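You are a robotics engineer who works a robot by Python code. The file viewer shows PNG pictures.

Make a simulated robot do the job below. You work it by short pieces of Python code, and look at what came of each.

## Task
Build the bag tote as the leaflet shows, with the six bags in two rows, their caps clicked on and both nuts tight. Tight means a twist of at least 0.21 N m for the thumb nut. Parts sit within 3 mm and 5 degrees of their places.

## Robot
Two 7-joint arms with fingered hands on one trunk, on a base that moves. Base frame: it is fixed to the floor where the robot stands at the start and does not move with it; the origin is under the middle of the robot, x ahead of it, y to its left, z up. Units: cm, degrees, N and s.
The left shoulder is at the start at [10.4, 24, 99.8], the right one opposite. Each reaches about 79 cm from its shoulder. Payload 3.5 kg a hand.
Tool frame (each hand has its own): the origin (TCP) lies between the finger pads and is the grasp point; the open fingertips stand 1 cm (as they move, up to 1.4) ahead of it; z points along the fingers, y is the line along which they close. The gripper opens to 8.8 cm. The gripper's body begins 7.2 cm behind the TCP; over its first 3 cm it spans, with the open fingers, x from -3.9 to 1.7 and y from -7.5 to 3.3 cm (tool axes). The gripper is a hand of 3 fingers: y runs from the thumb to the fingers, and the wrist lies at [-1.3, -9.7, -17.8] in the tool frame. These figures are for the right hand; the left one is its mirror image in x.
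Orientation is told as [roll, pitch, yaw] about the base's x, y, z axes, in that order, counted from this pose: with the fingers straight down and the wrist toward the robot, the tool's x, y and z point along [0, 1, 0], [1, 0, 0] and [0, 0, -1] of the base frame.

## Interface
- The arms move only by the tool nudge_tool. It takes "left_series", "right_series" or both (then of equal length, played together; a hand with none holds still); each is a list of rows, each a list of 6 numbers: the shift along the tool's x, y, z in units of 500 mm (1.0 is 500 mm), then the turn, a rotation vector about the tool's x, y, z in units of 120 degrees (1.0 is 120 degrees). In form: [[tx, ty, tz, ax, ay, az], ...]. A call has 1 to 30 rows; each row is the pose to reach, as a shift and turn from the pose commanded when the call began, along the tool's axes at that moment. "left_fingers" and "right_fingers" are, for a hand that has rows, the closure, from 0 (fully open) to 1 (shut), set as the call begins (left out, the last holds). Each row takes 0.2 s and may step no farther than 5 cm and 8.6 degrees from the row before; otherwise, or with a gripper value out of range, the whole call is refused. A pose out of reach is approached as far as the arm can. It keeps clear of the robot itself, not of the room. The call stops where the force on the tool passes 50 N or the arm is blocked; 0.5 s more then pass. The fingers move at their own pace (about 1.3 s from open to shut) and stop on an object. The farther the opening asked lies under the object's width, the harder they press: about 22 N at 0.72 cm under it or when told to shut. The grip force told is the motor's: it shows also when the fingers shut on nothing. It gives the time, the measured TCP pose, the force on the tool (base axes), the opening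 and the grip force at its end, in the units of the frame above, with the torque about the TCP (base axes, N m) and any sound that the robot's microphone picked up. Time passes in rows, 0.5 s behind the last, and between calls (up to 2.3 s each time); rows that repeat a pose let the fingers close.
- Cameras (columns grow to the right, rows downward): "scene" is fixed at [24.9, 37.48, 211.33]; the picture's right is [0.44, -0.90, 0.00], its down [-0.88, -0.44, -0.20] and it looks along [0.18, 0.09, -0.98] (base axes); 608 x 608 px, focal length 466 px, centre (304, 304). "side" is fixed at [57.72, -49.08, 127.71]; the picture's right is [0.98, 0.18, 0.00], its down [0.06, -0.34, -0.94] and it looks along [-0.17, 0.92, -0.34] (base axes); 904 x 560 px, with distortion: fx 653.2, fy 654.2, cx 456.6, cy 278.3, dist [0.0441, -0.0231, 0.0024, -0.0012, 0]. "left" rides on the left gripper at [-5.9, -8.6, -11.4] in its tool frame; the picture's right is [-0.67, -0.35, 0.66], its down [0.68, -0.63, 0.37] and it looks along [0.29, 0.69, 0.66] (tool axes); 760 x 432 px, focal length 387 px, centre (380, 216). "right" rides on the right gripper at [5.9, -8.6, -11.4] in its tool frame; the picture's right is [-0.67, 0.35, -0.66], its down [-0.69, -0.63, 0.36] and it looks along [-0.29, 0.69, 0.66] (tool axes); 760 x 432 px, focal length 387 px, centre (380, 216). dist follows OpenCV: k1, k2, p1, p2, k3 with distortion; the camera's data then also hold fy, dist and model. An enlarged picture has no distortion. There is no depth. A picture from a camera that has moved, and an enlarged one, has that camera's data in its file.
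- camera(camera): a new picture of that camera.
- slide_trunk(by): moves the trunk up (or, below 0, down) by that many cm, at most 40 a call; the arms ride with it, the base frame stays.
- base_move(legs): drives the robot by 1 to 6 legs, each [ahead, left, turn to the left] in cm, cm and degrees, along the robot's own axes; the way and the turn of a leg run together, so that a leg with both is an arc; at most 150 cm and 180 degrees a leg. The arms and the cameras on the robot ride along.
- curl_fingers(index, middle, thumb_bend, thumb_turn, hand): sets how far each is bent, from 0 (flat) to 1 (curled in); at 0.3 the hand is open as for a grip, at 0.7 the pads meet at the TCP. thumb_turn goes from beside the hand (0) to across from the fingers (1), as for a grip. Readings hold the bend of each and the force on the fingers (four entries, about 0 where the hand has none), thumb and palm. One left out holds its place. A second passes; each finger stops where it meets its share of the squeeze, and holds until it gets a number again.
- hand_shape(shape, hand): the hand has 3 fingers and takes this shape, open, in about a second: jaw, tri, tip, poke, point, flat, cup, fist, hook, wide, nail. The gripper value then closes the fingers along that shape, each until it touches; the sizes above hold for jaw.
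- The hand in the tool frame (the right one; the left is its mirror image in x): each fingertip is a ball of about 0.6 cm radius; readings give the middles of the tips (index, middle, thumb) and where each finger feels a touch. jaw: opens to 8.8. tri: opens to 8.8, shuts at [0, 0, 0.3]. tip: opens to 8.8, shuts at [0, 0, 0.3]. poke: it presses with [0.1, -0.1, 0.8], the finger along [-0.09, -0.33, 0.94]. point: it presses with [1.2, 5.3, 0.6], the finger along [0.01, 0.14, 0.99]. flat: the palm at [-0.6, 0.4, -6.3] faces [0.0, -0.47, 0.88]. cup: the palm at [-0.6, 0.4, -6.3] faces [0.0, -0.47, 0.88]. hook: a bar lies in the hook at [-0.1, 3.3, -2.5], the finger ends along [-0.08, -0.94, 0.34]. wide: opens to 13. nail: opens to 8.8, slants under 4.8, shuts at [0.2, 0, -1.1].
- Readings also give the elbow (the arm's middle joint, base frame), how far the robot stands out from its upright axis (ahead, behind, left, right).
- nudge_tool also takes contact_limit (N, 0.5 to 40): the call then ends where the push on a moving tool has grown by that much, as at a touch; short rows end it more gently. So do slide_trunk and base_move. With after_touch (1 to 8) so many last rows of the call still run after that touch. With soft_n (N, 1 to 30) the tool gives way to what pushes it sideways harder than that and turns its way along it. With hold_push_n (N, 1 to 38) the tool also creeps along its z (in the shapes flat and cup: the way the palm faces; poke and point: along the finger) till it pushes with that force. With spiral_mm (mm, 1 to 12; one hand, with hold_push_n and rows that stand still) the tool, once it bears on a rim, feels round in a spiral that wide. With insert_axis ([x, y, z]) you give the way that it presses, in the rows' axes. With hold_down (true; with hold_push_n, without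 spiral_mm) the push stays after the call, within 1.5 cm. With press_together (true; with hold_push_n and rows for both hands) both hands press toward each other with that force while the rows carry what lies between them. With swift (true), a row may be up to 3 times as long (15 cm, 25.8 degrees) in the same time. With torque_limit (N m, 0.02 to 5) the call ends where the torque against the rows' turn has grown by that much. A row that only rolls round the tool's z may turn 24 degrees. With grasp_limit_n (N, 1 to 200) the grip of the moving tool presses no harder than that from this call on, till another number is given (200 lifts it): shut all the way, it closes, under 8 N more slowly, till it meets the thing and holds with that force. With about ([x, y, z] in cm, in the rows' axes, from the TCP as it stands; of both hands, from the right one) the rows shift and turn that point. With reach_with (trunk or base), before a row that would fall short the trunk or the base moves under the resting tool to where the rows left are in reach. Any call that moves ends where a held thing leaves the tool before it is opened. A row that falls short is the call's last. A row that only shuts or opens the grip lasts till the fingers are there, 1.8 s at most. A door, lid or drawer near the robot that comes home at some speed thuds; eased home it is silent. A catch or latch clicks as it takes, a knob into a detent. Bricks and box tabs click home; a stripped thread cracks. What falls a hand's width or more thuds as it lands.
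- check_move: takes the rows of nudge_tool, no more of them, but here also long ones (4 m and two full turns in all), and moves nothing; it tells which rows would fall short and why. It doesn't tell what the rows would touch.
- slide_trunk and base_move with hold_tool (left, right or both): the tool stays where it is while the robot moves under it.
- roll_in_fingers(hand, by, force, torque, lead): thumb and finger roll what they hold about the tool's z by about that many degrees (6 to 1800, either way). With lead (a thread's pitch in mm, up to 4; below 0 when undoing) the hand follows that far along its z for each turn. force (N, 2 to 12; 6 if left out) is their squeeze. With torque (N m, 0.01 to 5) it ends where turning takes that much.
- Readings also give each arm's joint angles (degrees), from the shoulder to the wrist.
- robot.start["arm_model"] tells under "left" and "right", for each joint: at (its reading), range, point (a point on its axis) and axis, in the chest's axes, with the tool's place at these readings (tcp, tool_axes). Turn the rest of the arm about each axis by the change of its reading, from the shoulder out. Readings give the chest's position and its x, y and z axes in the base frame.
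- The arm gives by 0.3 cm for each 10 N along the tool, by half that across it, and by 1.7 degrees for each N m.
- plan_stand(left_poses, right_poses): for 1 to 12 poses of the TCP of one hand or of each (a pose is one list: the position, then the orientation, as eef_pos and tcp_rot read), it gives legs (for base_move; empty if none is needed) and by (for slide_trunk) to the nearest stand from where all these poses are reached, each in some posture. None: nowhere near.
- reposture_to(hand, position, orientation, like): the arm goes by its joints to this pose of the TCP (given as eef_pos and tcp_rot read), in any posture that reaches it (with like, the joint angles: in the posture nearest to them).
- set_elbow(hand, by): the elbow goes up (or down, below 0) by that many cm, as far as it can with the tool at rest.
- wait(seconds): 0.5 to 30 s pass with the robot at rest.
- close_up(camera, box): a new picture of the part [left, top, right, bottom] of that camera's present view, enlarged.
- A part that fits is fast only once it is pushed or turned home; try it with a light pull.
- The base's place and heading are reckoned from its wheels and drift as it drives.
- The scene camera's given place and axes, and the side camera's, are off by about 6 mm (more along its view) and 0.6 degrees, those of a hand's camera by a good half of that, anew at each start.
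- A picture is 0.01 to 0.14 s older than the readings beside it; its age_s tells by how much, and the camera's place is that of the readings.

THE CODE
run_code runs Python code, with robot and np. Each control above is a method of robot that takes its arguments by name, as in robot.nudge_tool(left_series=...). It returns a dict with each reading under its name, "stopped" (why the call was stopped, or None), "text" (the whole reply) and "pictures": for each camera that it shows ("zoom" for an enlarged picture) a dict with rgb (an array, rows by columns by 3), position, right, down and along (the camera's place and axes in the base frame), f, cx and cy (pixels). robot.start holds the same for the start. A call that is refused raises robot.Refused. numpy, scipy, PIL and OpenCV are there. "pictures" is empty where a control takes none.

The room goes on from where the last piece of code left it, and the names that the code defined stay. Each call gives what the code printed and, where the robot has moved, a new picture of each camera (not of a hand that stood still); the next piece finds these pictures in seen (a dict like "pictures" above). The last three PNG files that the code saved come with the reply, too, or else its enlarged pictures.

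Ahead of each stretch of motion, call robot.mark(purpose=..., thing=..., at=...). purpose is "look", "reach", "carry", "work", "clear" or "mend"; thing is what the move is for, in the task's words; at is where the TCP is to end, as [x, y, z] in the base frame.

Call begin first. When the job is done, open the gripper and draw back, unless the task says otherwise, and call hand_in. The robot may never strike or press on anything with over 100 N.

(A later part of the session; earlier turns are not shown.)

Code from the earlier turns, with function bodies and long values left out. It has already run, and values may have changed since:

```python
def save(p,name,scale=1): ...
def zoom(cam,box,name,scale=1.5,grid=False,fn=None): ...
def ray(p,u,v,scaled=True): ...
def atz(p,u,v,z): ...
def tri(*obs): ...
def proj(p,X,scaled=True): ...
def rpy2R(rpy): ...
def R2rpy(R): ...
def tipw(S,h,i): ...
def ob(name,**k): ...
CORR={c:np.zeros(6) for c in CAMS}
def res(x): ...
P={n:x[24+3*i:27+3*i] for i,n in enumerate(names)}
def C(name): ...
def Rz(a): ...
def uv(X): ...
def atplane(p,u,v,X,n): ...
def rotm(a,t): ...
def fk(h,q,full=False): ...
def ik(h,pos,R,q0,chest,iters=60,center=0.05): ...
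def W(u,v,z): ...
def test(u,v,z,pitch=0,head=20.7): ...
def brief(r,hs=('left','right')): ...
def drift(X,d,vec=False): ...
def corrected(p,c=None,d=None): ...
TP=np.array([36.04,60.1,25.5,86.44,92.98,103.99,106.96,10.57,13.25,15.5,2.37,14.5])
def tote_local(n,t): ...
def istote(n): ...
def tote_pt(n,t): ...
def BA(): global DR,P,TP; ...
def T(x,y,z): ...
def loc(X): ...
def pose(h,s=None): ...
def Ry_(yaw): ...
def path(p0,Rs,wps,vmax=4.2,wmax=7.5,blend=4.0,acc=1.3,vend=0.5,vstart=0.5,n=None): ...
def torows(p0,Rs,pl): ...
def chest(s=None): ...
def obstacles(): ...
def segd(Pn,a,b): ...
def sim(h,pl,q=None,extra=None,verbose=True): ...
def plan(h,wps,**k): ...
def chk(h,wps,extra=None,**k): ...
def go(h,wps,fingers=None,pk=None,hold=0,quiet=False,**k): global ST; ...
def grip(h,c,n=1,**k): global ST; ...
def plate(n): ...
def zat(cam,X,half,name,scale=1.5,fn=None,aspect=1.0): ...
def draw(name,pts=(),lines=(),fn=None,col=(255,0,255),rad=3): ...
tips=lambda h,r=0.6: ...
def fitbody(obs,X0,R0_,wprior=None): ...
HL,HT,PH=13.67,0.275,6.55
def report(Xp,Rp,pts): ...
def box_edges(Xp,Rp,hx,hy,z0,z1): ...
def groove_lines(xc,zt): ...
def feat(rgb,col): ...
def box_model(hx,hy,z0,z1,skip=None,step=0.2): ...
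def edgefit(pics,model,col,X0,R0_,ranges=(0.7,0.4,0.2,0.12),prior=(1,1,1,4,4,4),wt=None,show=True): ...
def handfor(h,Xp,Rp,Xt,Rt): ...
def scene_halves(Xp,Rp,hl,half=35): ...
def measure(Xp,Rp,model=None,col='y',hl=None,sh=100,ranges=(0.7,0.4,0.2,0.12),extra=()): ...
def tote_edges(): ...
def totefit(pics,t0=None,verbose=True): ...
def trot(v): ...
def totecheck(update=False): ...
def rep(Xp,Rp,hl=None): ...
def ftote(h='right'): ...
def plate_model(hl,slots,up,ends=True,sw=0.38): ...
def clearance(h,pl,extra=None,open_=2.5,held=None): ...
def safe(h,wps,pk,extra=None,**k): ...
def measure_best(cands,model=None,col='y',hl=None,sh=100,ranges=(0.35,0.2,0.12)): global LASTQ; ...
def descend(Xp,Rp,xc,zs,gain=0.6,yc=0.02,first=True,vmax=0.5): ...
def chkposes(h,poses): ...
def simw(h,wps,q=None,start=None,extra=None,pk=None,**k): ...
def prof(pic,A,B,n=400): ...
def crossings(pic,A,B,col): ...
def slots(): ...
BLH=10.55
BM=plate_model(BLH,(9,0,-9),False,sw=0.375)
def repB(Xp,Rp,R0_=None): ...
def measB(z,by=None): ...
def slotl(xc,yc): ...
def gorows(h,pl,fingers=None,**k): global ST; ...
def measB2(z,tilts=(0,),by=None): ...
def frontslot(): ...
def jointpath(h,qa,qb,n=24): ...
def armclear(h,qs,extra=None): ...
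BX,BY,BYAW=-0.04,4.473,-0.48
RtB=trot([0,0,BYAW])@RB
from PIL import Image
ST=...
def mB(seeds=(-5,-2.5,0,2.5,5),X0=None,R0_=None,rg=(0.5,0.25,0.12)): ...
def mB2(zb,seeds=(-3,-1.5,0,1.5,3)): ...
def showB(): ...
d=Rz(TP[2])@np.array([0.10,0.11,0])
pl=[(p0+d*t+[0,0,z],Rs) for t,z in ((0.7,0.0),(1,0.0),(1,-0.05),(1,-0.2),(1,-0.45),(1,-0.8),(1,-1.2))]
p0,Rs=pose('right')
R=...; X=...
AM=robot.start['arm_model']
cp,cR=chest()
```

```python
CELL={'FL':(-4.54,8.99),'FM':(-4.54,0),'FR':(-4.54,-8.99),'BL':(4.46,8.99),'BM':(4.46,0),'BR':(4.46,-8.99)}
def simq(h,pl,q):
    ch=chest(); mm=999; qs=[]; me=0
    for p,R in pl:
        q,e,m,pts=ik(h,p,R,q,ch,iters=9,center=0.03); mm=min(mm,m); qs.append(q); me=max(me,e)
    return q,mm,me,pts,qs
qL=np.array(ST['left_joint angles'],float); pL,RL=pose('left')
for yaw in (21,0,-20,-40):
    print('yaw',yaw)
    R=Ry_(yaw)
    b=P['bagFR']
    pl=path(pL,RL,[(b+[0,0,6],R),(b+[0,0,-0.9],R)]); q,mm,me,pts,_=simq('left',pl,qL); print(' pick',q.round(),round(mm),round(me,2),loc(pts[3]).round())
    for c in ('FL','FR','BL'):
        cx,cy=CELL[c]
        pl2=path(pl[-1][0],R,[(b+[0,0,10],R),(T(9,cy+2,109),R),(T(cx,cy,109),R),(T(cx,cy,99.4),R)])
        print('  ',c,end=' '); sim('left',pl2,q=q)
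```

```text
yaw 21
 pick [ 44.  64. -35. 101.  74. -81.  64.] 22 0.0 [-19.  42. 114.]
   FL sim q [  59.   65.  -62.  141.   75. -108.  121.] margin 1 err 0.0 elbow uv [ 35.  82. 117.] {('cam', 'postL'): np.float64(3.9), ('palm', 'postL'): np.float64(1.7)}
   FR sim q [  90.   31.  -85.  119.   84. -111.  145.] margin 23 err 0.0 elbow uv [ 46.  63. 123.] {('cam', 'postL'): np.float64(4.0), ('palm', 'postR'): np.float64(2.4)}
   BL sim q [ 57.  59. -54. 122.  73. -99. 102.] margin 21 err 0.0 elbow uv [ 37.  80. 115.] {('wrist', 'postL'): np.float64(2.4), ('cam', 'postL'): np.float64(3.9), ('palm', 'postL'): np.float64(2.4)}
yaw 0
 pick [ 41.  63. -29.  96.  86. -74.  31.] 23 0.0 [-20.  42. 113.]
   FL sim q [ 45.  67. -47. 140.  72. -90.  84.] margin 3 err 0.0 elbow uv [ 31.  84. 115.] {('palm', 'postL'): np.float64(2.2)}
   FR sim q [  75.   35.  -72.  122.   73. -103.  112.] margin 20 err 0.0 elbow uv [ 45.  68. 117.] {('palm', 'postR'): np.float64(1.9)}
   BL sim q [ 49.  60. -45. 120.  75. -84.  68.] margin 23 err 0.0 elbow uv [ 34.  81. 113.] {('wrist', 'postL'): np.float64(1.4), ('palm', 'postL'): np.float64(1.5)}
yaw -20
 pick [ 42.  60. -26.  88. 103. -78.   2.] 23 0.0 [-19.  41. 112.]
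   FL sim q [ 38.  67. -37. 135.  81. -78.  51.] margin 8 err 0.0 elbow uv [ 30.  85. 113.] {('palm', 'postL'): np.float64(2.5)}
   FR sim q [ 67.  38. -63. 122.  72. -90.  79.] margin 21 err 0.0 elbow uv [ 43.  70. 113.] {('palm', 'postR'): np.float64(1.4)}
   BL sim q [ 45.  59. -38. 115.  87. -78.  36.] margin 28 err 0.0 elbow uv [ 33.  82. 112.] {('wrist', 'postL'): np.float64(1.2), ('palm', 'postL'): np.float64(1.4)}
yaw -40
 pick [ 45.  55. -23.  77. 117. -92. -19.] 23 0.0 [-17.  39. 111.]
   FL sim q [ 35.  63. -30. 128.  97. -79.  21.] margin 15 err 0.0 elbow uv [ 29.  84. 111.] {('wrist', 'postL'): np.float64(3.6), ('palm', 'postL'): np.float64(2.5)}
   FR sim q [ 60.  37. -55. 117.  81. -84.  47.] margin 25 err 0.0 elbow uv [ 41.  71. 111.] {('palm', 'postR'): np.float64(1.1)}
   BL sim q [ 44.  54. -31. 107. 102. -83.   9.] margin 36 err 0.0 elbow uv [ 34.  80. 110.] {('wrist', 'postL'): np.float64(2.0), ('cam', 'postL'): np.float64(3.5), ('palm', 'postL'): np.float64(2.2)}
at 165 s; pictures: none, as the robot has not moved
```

```python
def plan2(wl,wr,pkl=None,pkr=None,delay=(0,0)):
    out={}
    for h,w,pk,dl in (('left',wl,pkl,delay[0]),('right',wr,pkr,delay[1])):
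        pl,rows=plan(h,w,**(pk or {})); out[h]=([pose(h)]*dl+pl,[[0.]*6]*dl+rows)
    n=max(len(out[h][1]) for h in out)
    for h in out:
        pl,rows=out[h]; out[h]=(pl+[pl[-1]]*(n-len(pl)),rows+[rows[-1]]*(n-len(rows)))
    return out
def go2(o,lf=None,rf=None,**k):
    global ST
    a=dict(left_series=o['left'][1],right_series=o['right'][1])
    if lf is not None: a['left_fingers']=lf
    if rf is not None: a['right_fingers']=rf
    ST=robot.nudge_tool(**a,**k); brief(ST); return ST
pR,RR_=pose('right'); b=P['bagFR']; RL0=Ry_(0)
GO=np.array([0.15,0,0])   # neck centre in the left tool frame
wl=[(b+[0,0,9]-RL0@GO+Rz(TP[2])@np.array([-3,1,0]),RL0),(b+[0,0,2.5]-RL0@GO,RL0)]
wr=[(T(-0.3,4.0,111),None),(T(0,-14,114),Ry_(112)),(T(0,-31,114),Ry_(105))]
o=plan2(wl,wr,dict(blend=5),dict(blend=6),delay=(5,0))
print(len(o['left'][1]))
for h in o: sim(h,o[h][0]); clearance(h,o[h][0],open_=5.7)
print([round(float(np.linalg.norm(a[0]-c[0]))) for a,c in zip(o['left'][0],o['right'][0])])
print(robot.check_move(left_series=o['left'][1],right_series=o['right'][1])['text'])
```

```text
16
sim q [ 44.  65. -28.  97.  91. -78.  33.] margin 22 err 0.0 elbow uv [ 32.  84. 114.] {}
hand clearance {}
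sim q [ 71.  75. -48.  98. 147. -91. -17.] margin 17 err 0.0 elbow uv [ 35. -13. 125.] {('fore', 'postR'): np.float64(2.2)}
hand clearance {}
[36, 35, 33, 32, 32, 33, 35, 37, 39, 41, 44, 48, 51, 53, 55, 56]
every row is in reach
left fingertips at the last pose, as now bent (base frame): [[42.6, 85.2, 102.1], [42.7, 86.6, 102.0], [32.7, 85.7, 102.2]]
right fingertips at the last pose, as now bent (base frame): [[48.7, 34.0, 113.8], [50.0, 34.4, 113.9], [50.0, 30.9, 113.9]]
at 165 s; pictures: scene, side
```

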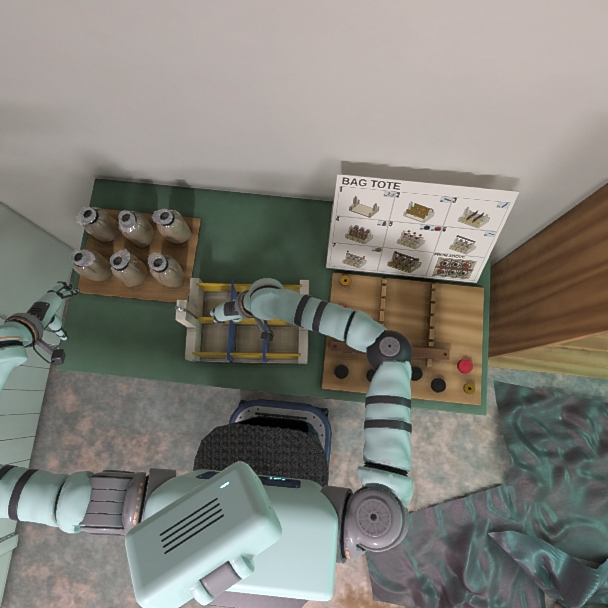

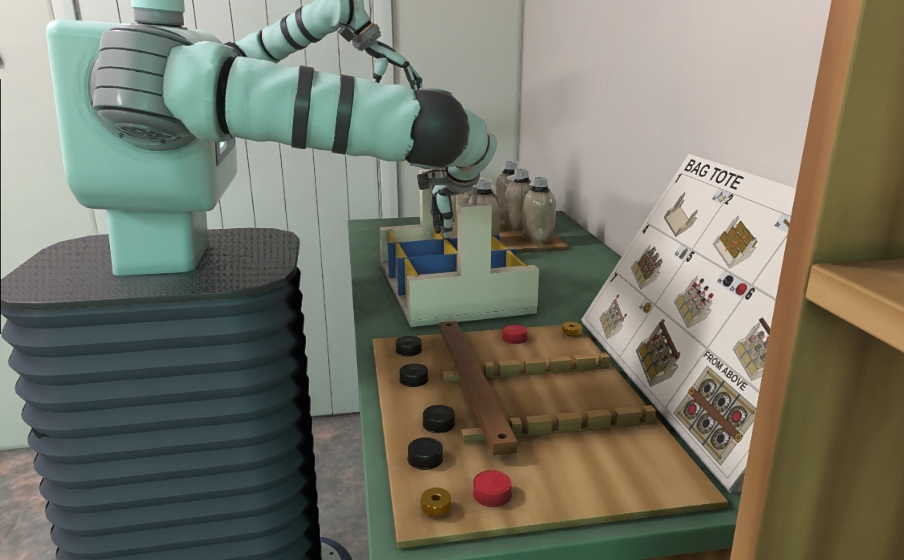

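```python
wr=[(T(-0.3,4.0,111),None),(T(0,-14,114),Ry_(106)),(T(0,-31,114),Ry_(92))]
o=plan2(wl,wr,dict(blend=5),dict(blend=6),delay=(5,0)); sim('right',o['right'][0])
robot.mark(purpose='reach',thing='bag',at=[float(v) for v in wl[-1][0]])
go2(o,lf=0.35,rf=0.35)
zat('side',b+[0,0,1],45,'s',1.2); draw('s',pts=tips('left')+[(b,1.65)])
zat('scene',b+[0,0,1],35,'c',1.2); draw('c',pts=tips('left')+[(b,1.65)])
print(ST['left_fingertips'])
```

```text
sim q [ 73.  80. -52. 104. 139. -80.  -8.] margin 25 err 0.0 elbow uv [ 33. -14. 127.] {('fore', 'postR'): np.float64(2.2)}
stopped: None | clock 169.0
left [37.78, 85.73, 102.29] [0.2, 0.2, 0.1] F [-0.6, -0.1, 0.5] T [0.01, -0.02, 0.0] w 5.83 g 0.1 q [44.1, 65.9, -27.7, 99.0, 91.3, -79.4, 34.7] el [-0.27, 89.48, 114.47]
right [49.51, 32.48, 114.1] [-0.1, 0.1, 92.0] F [0.1, 0.1, -0.4] T [-0.01, 0.02, -0.04] w 5.81 g 0.1 q [89.8, 84.8, -73.5, 105.4, 144.6, -70.4, -15.7] el [35.26, -1.26, 130.8]
  >> left joints allow a turn about the tool's z of: [100.0, -90.0] | right joints allow a turn about the tool's z of: [170.0, -40.0]
[[-0.5, 3.52, 0.42], [0.84, 3.35, 0.31], [0.02, -3.42, 0.31]]
at 169 s; pictures: scene, right, left, side, s.png, c.png
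```

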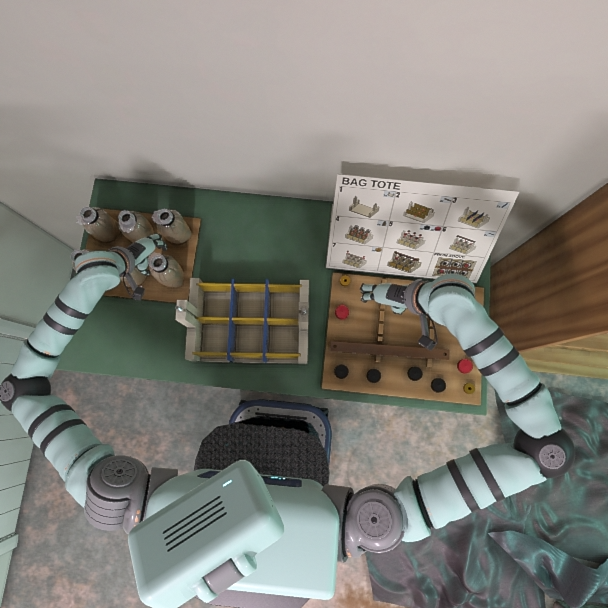

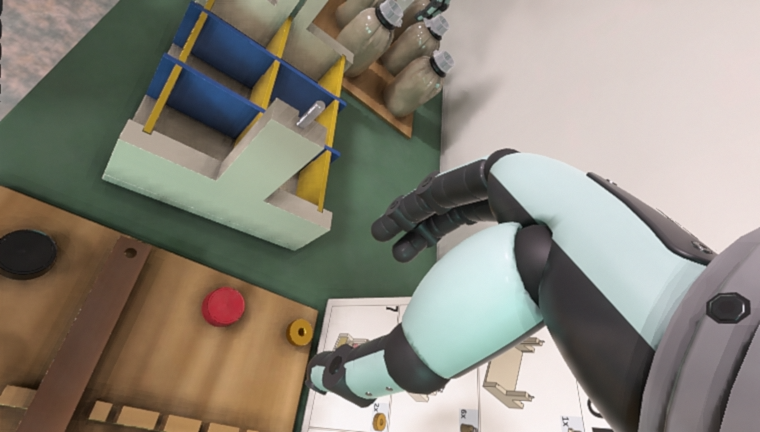

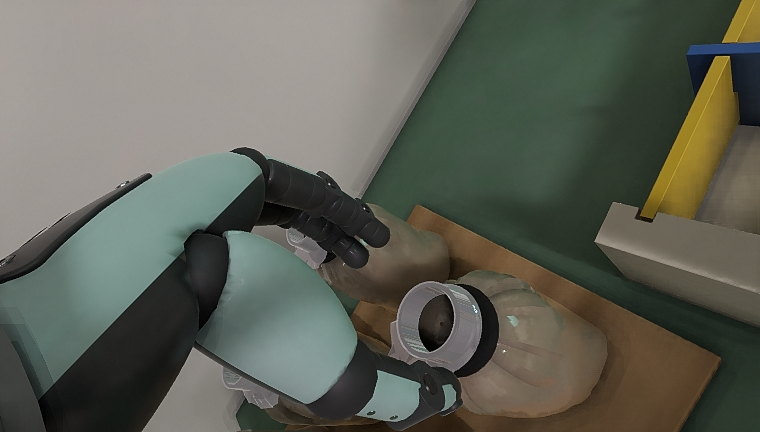

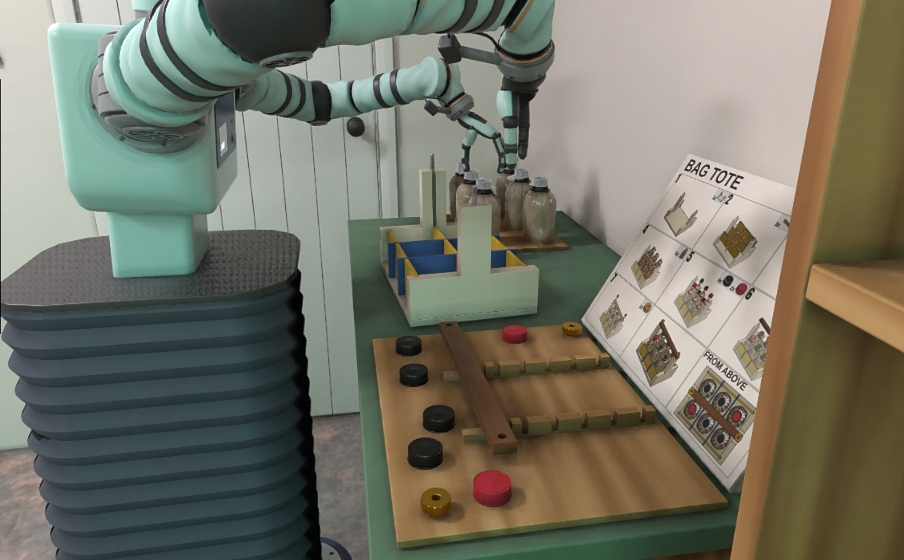

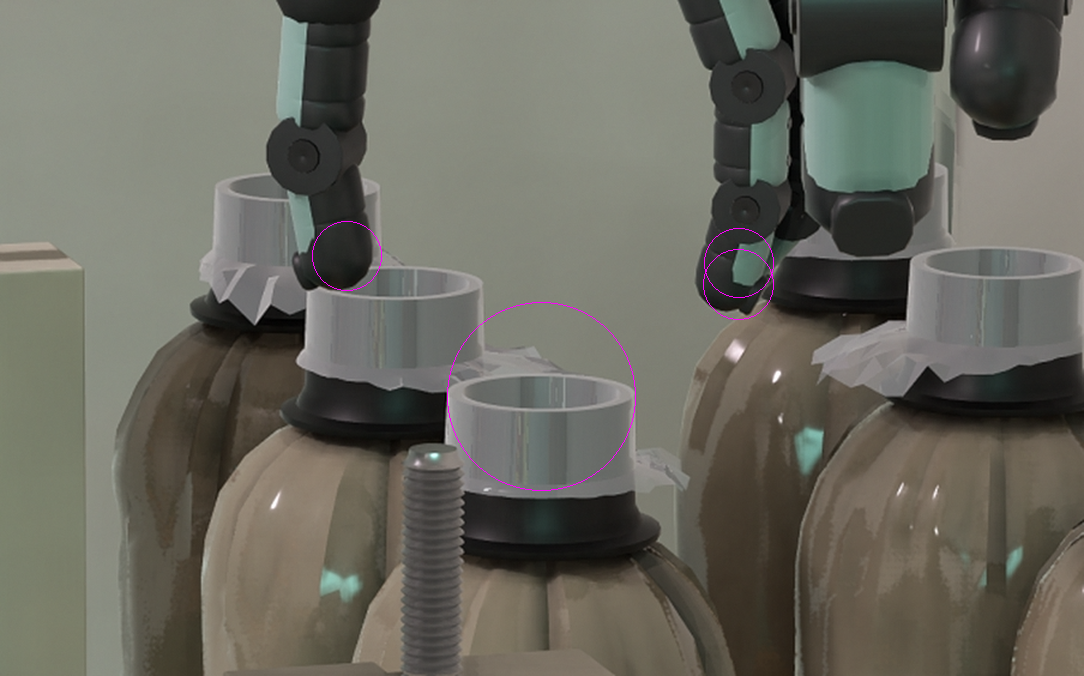

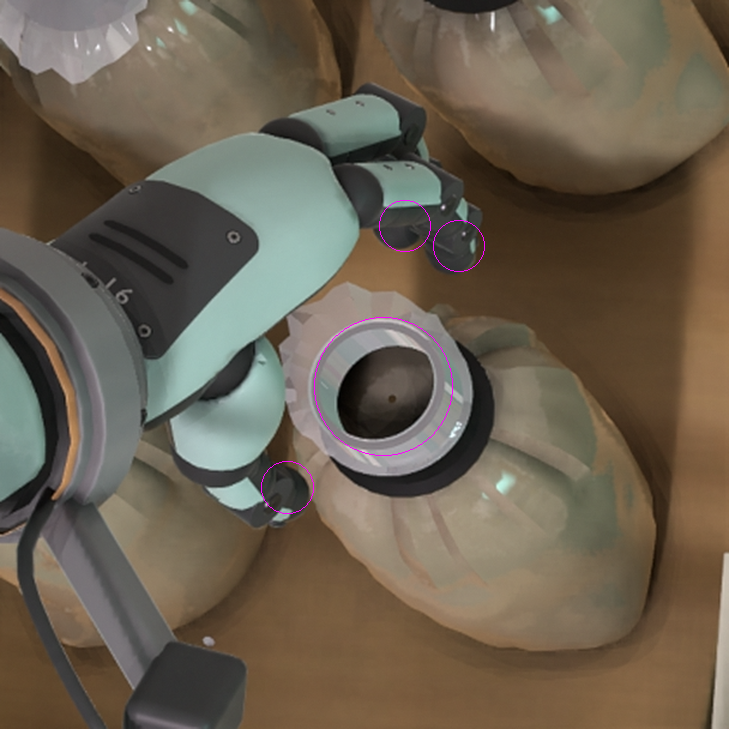

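```python
LOFF=np.array([-0.12,0.03,0.0])  # true minus read
g=b+[0,0,-0.7]-RL0@GO-LOFF
robot.mark(purpose='reach',thing='bag',at=[float(v) for v in g])
go('left',[(g,RL0)],pk=dict(vmax=2.0,vend=0.4))
F0=np.array(ST['left_ft_force'])
grip('left',1.0)
zat('side',b+[0,0,-1],45,'s',1.2); draw('s',pts=tips('left')+[(b,1.65)])
zat('scene',b+[0,0,-1],35,'c',1.2); draw('c',pts=tips('left')+[(b,1.65)])
print(ST['left_touch'])
```

```text
stopped: None | clock 170.0
left [37.8, 85.73, 98.83] [-0.1, -0.1, -0.3] F [0.1, -0.3, 0.0] T [0.01, 0.03, 0.02] w 5.83 g 0.1 q [40.8, 63.7, -28.1, 97.6, 87.4, -75.1, 31.5] el [-0.43, 88.94, 112.49]
  >> left joints allow a turn about the tool's z of: [110.0, -90.0]
stopped: None | clock 171.9
left [37.83, 85.88, 98.82] [-0.1, -0.1, -0.3] F [-0.4, -0.4, -0.5] T [0.0, -0.01, 0.02] w 2.19 g 15.5 q [40.8, 63.7, -28.1, 97.5, 87.4, -75.1, 31.4] el [-0.58, 89.15, 112.74]
  >> left joints allow a turn about the tool's z of: [110.0, -90.0]
tips [[-0.46, 1.44, 0.29], [0.92, 1.61, 0.29], [-0.01, -1.9, 0.15]] ff [7.8, 4.8, 0.1, 0.0, 12.7, 0.1]
[[-0.38, 1.08, 0.22], [0.94, 1.23, 0.35], [-0.05, -1.57, 0.16]]
at 172 s; pictures: scene, left, side, s.png, c.png
```

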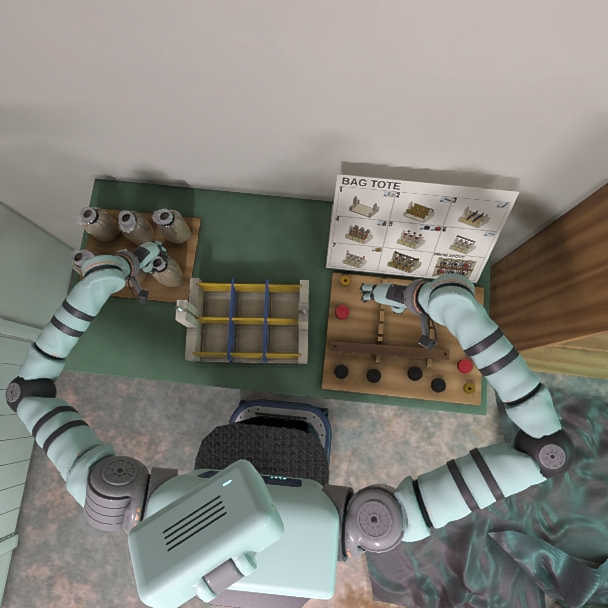

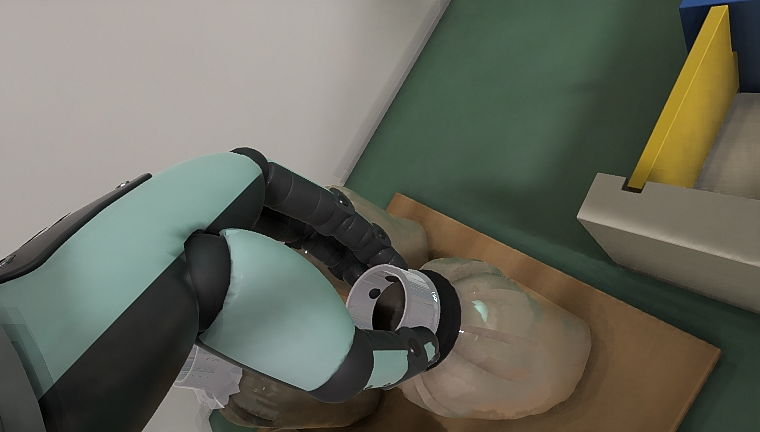

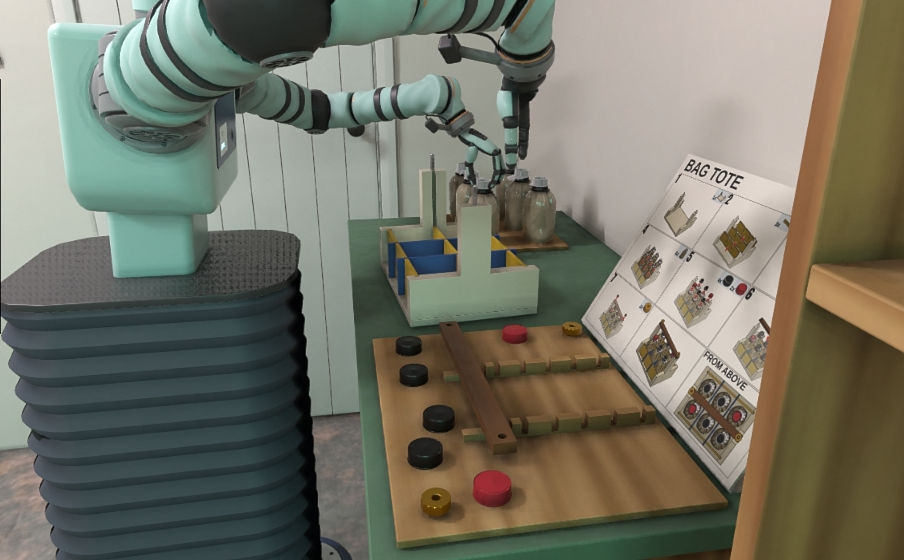

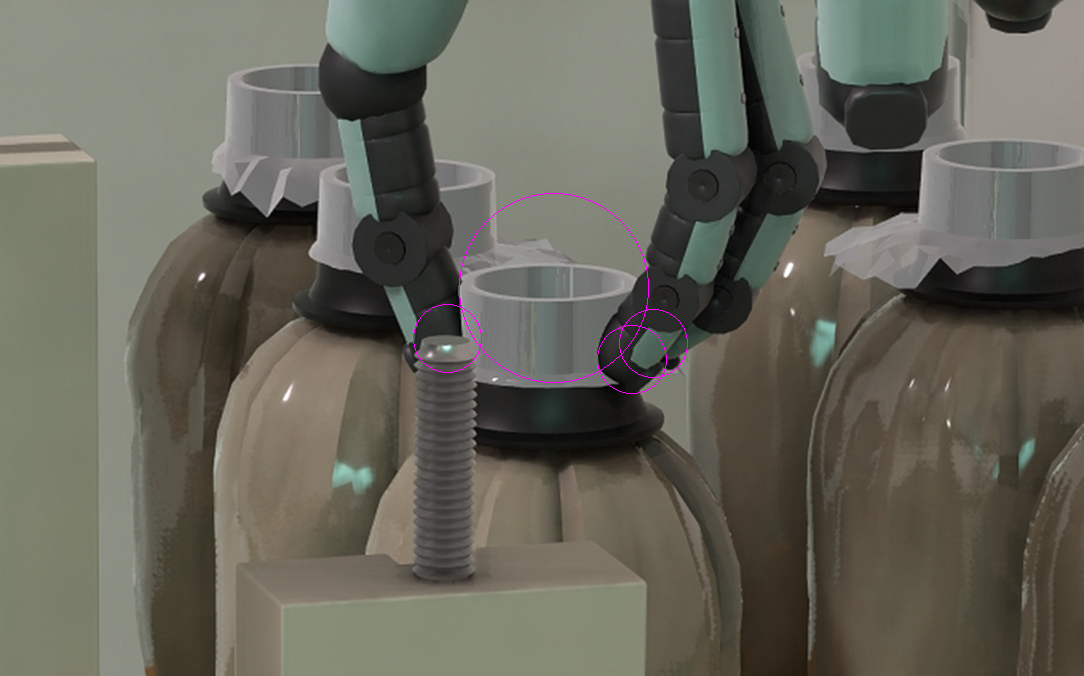

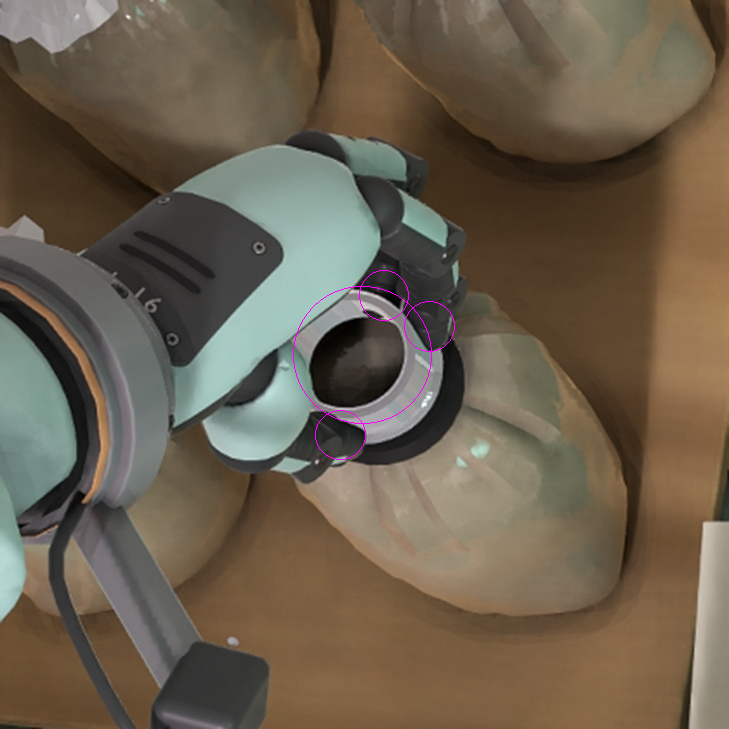

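```python
import cv2
imG=seen['left']['rgb'].copy()
p0,Rs=pose('left')
REL=Rs.T@(np.array([b[0]-0.05,b[1],99.6])-p0)   # neck top in the tool frame (read coordinates)
AX=Rs.T@np.array([0,0,1.])
print(REL,AX)
def handat(c,ztop,yaw,Rs0):
    Rn=Rz(yaw-R2rpy(Rs0)[2])@Rs0
    return T(*CELL[c],ztop)-Rn@REL,Rn
HELD={'bag':((0,0,4),(0,0,10),3.8)}
pt,Rn=handat('FL',107.7,-25,Rs)
wps=[(p0+[0,0,9.8],Rs),(T(7.5,9.5,108.6),Rz(-10)@Rs),(T(-1.5,7,108.6),Rz(-20)@Rs),(pt,Rn)]
pk=dict(blend=[4.5,5,3],vmax=3.6,acc=0.9,vstart=0.4,vend=0.3)
safe('left',wps,pk,held=HELD,open_=3.3)
pl,rows=plan('left',wps,**pk); print(np.array([loc(p) for p,R in pl]).round(1).tolist())
print(robot.check_move(left_series=rows)['text'].split('\n')[0])
```

```text
[ 0.15 -0.1  -0.78] [-0.  0. -1.]
15 rows
sim q [ 49.  72. -32. 135. 101. -82.  48.] margin 9 err 0.0 elbow uv [ 31.  85. 118.] {}
hand clearance {('bag', 'postL'): 1.0}
[[12.9, 22.1, 99.6], [12.9, 22.1, 101.3], [12.9, 22.1, 103.8], [12.7, 21.6, 106.6], [11.9, 19.9, 108.3], [10.7, 17.0, 108.6], [9.3, 13.8, 108.6], [7.6, 11.0, 108.6], [5.1, 9.1, 108.6], [2.3, 8.0, 108.6], [-0.2, 7.5, 108.5], [-2.0, 7.7, 108.1], [-3.3, 8.1, 107.6], [-4.2, 8.6, 107.2], [-4.6, 8.8, 106.9]]
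every row is in reach
at 172 s; pictures: scene, side
```

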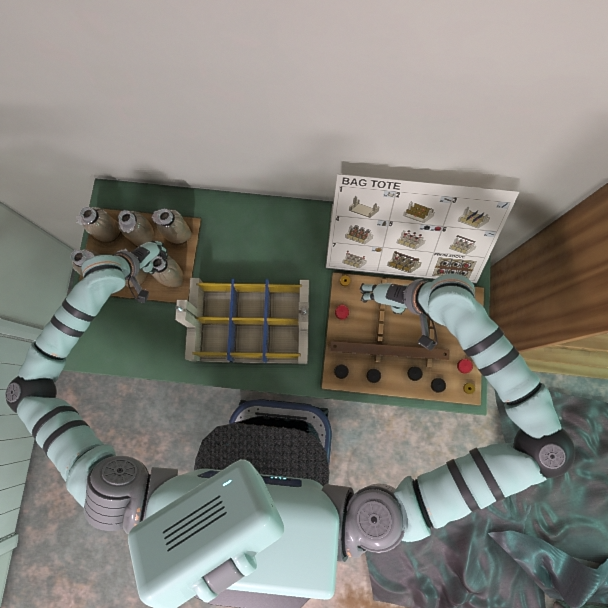

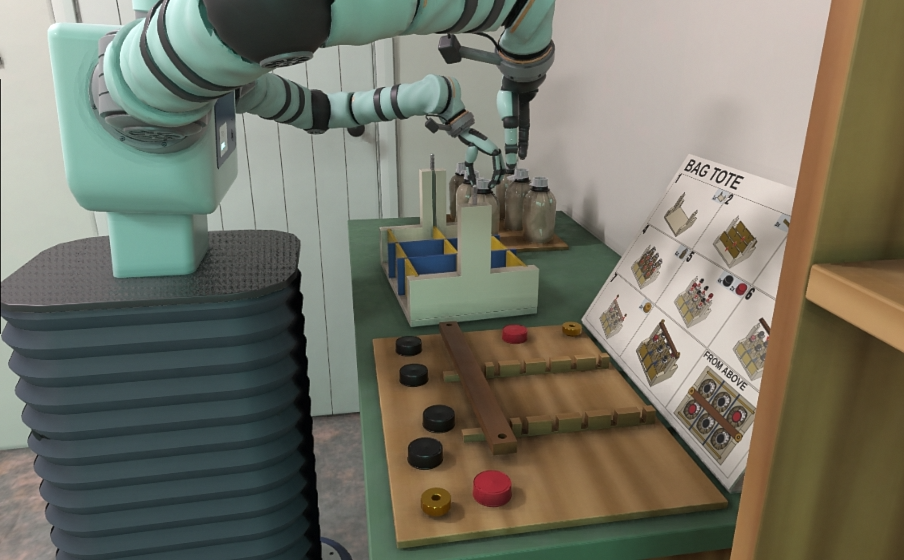

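```python
wps=[(p0+[0,0,9.8],Rs),(T(8.5,7.5,108.6),Rz(-10)@Rs),(T(-2.5,6.5,108.6),Rz(-20)@Rs),(pt,Rn)]
pk=dict(blend=[4.5,5,3],vmax=3.2,acc=0.8,vstart=0.4,vend=0.3)
robot.mark(purpose='carry',thing='bag',at=[float(v) for v in pt])
go('left',wps,pk=pk)
def ring(c,r,ax=(0,0,1),n=36):
    ax=np.array(ax,float); u=np.cross(ax,[1,0,0]); u/=np.linalg.norm(u); v=np.cross(ax,u)
    pts=[c+r*(np.cos(t)*u+np.sin(t)*v) for t in np.linspace(0,2*np.pi,n+1)]
    return list(zip(pts[:-1],pts[1:]))
def baglines(top,ax=np.array([0,0,1.])):
    return ring(top,1.65,ax)+ring(top-ax*2.75,1.95,ax)+ring(top-ax*13.8,3.4,ax)+ring(top-ax*8,3.6,ax)
p1,R1=pose('left'); top=p1+R1@REL; ax=R1@AX; print('top',loc(top),'bottom',loc(top-13.8*ax))
zat('side',top+[0,0,-7],80,'s',1.2); draw('s',lines=baglines(top,ax))
zat('scene',top+[0,0,-7],45,'c',1.3); draw('c',lines=baglines(top,ax))
imH=robot.camera(camera='left')['pictures']['left']['rgb']
Image.fromarray(np.hstack([imG[200:,300:640],imH[200:,300:640]])).resize((1360,464)).save('h.png')
```

```text
stopped: None | clock 175.8
left [27.95, 66.25, 107.05] [-0.3, -0.1, -24.9] F [-0.3, 0.1, -2.8] T [0.02, 0.0, 0.0] w 1.67 g 22.0 q [46.0, 69.7, -28.7, 135.5, 100.5, -85.5, 48.7] el [-0.96, 90.0, 116.79]
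  >> left joints allow a turn about the tool's z of: [90.0, -80.0]
top [ -4.58   9.01 107.83] bottom [-4.61  8.98 94.03]
at 176 s; pictures: scene, left, side, s.png, c.png, h.png
```

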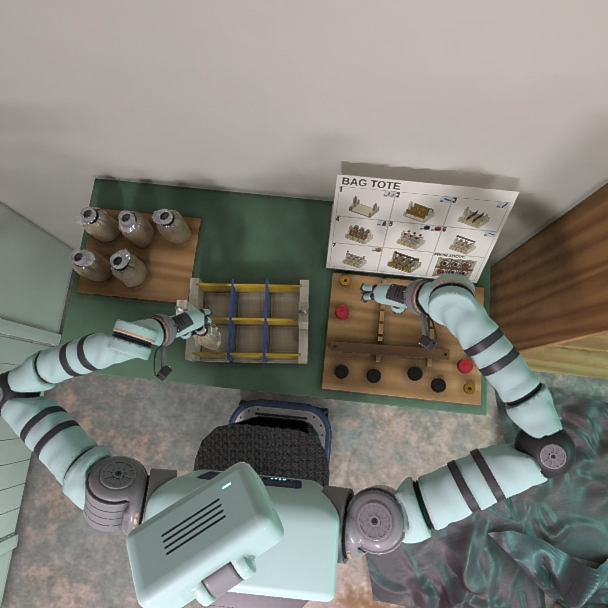

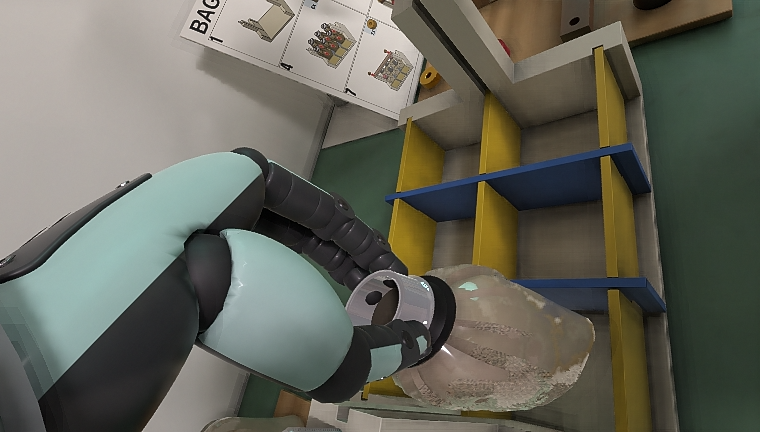

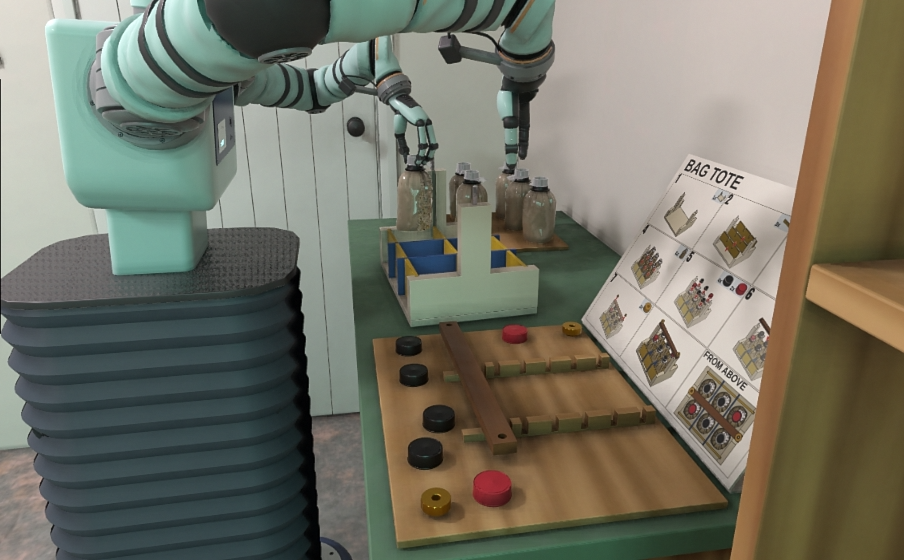

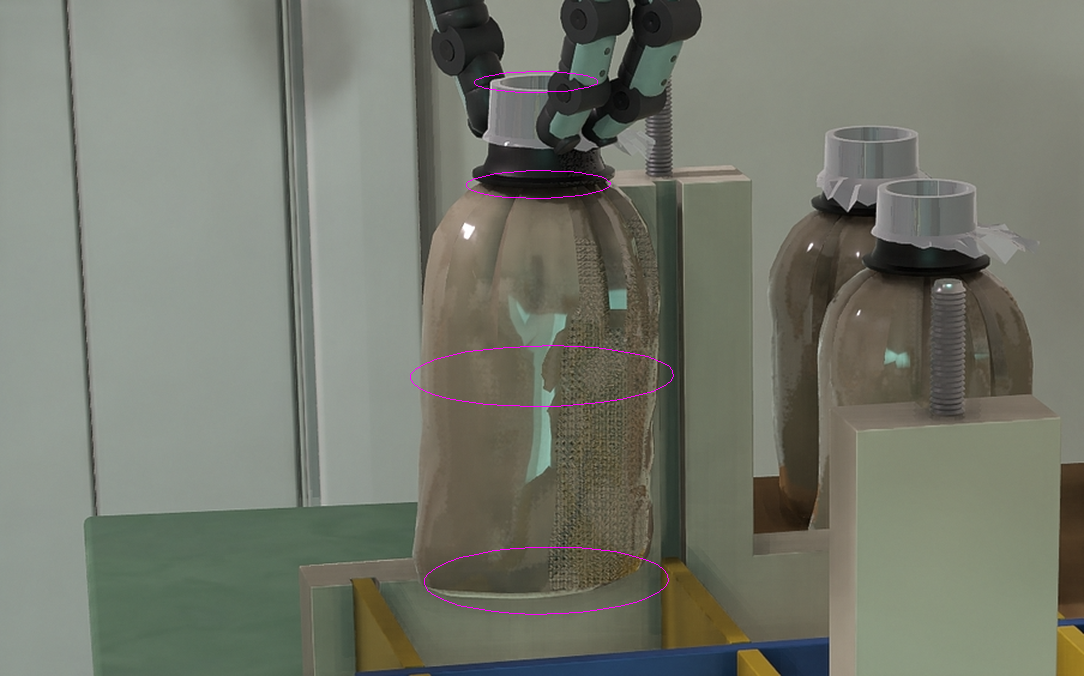

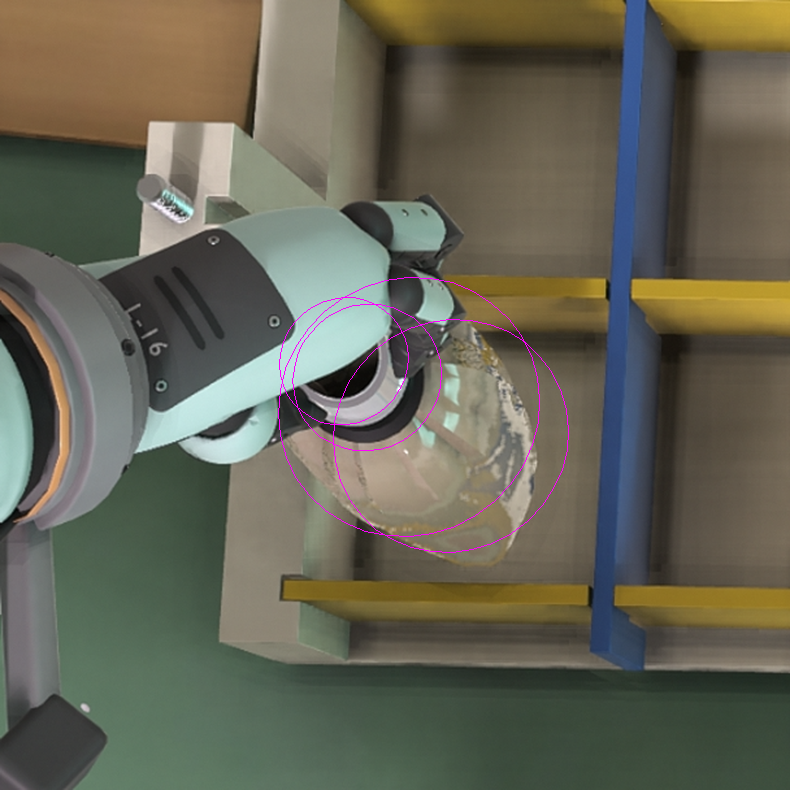

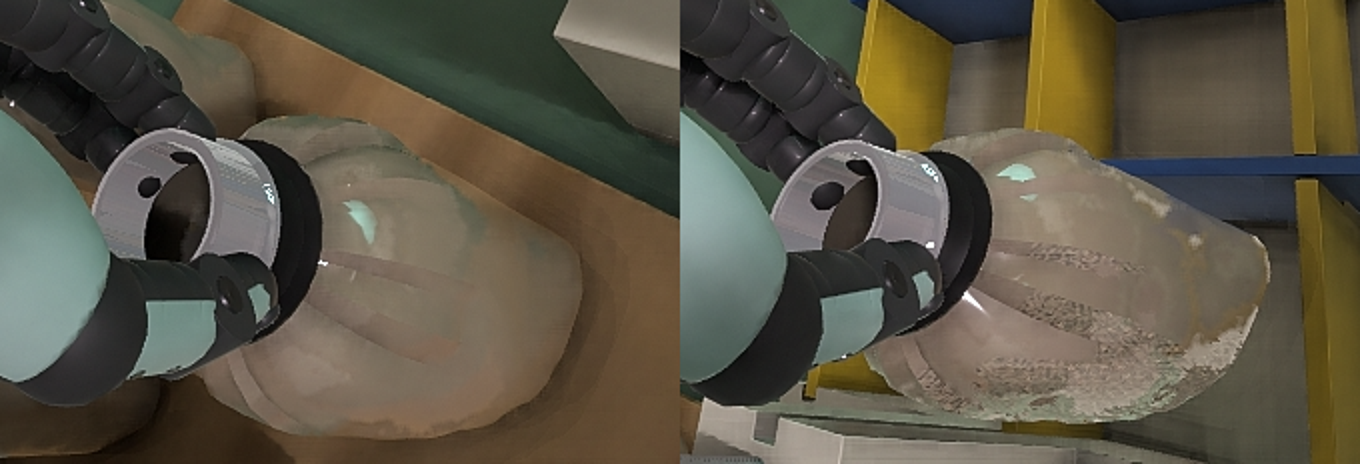

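```python
p1,R1=pose('left')
robot.mark(purpose='carry',thing='bag',at=[float(v) for v in p1+[0,0,-0.5]])
gorows('left',[(p1+[0,0,z],R1) for z in (-0.15,-0.35,-0.5)],fingers=1.0,grasp_limit_n=9); brief(ST,('left',)); print(ST['left_fingertips'])
p1,R1=pose('left'); top=p1+R1@REL; ax=R1@AX; print('top',loc(top),'bottom',loc(top-13.8*ax))
zat('side',top+[0,0,-7],80,'s',1.2); draw('s',lines=baglines(top,ax))
zat('scene',top+[0,0,-7],45,'c',1.3); draw('c',lines=baglines(top,ax))
imH=robot.camera(camera='left')['pictures']['left']['rgb']
Image.fromarray(np.hstack([imG[200:,300:640],imH[200:,300:640]])).resize((1360,464)).save('h.png')
```

```text
stopped: None | clock 176.8
left [27.99, 66.17, 106.47] [-0.4, -0.3, -24.9] F [0.6, -0.2, -1.8] T [0.0, -0.01, 0.02] w 1.72 g 9.3 q [45.4, 69.3, -29.0, 135.6, 99.5, -85.3, 48.6] el [-1.04, 89.98, 116.34]
  >> left joints allow a turn about the tool's z of: [90.0, -70.0]
[[-0.58, 1.09, 0.35], [0.93, 1.35, 0.31], [0.07, -1.69, 0.12]]
top [ -4.58   8.93 107.25] bottom [-4.6   8.84 93.45]
at 177 s; pictures: scene, left, side, s.png, c.png, h.png
```

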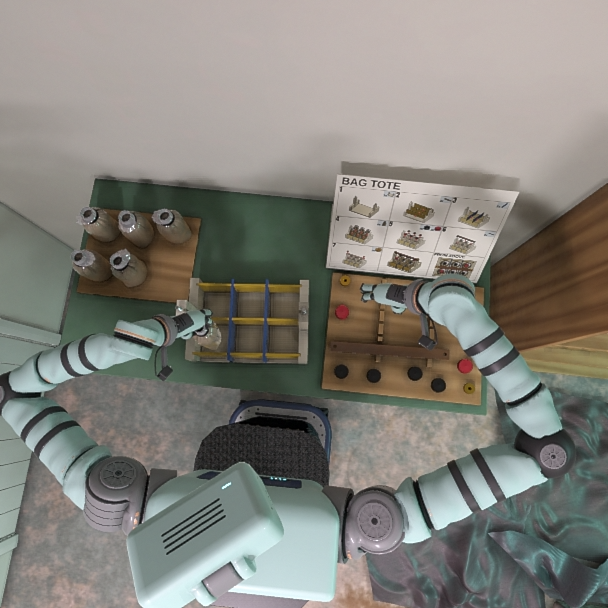

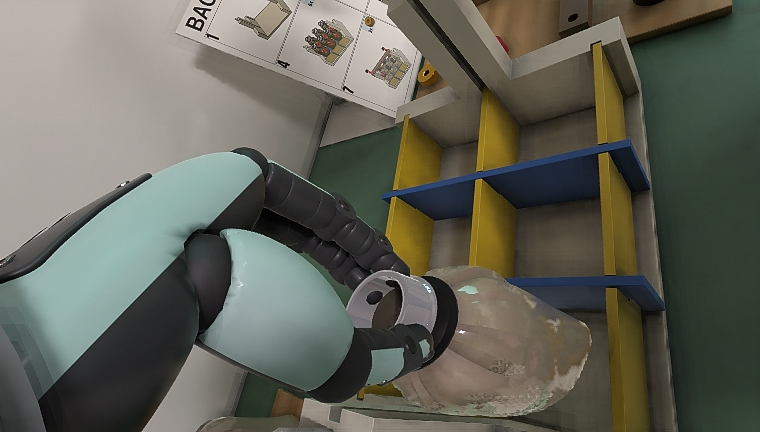

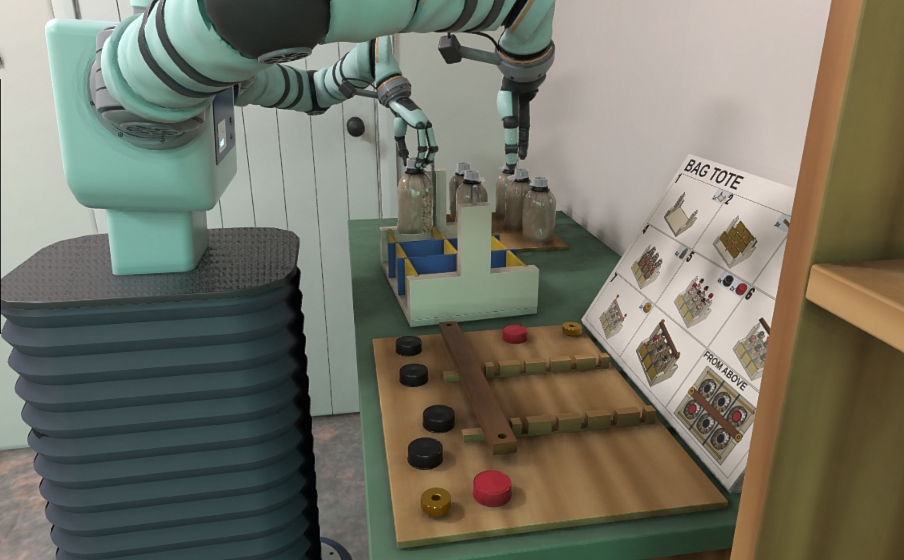

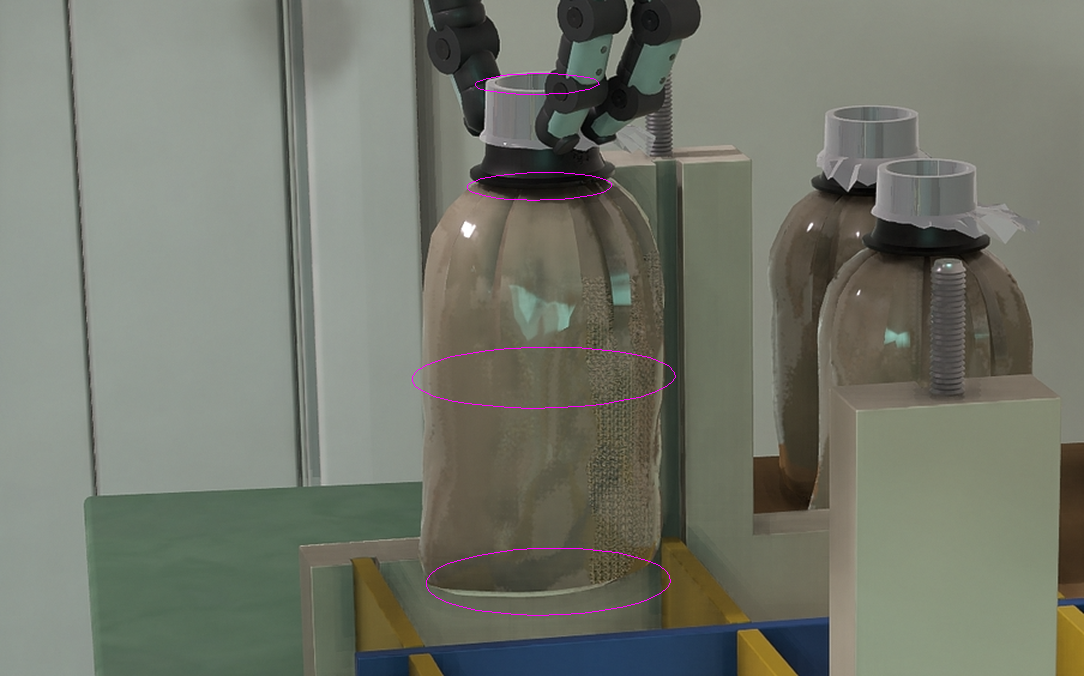

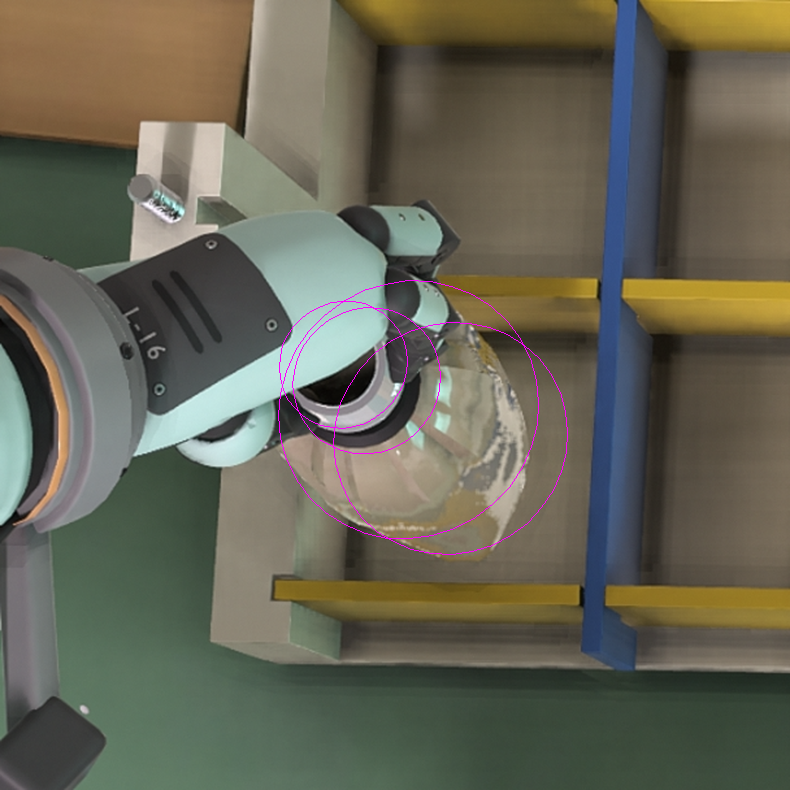

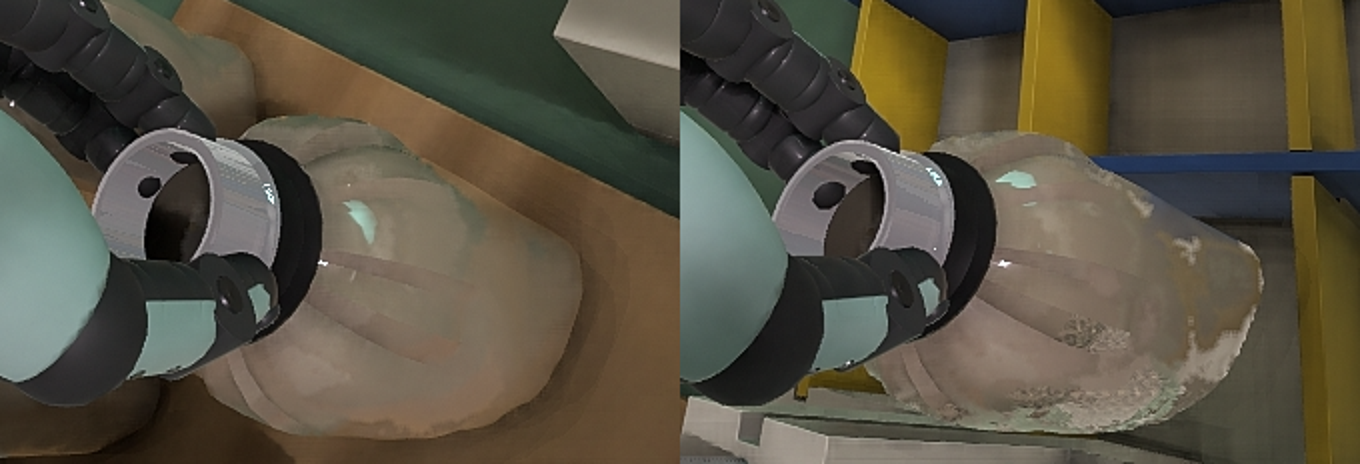

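```python
def celllines(c,z=93.04):
    cx,cy=CELL[c]; h=4.23
    q=[T(cx+a,cy+b_,z) for a,b_ in ((-h,-h),(h,-h),(h,h),(-h,h))]
    return [(q[i],q[(i+1)%4]) for i in range(4)]
print(CORR.keys() if hasattr(CORR,'keys') else CORR)
z=zoom('left',[320,220,700,432],'h',1.7); z['ep']=2; z['ST']=ST
draw('h',lines=baglines(top,ax)+celllines('FL')+celllines('FM'))
```

```text
dict_keys(['scene', 'side', 'left', 'right'])
at 177 s; pictures: h.png
```

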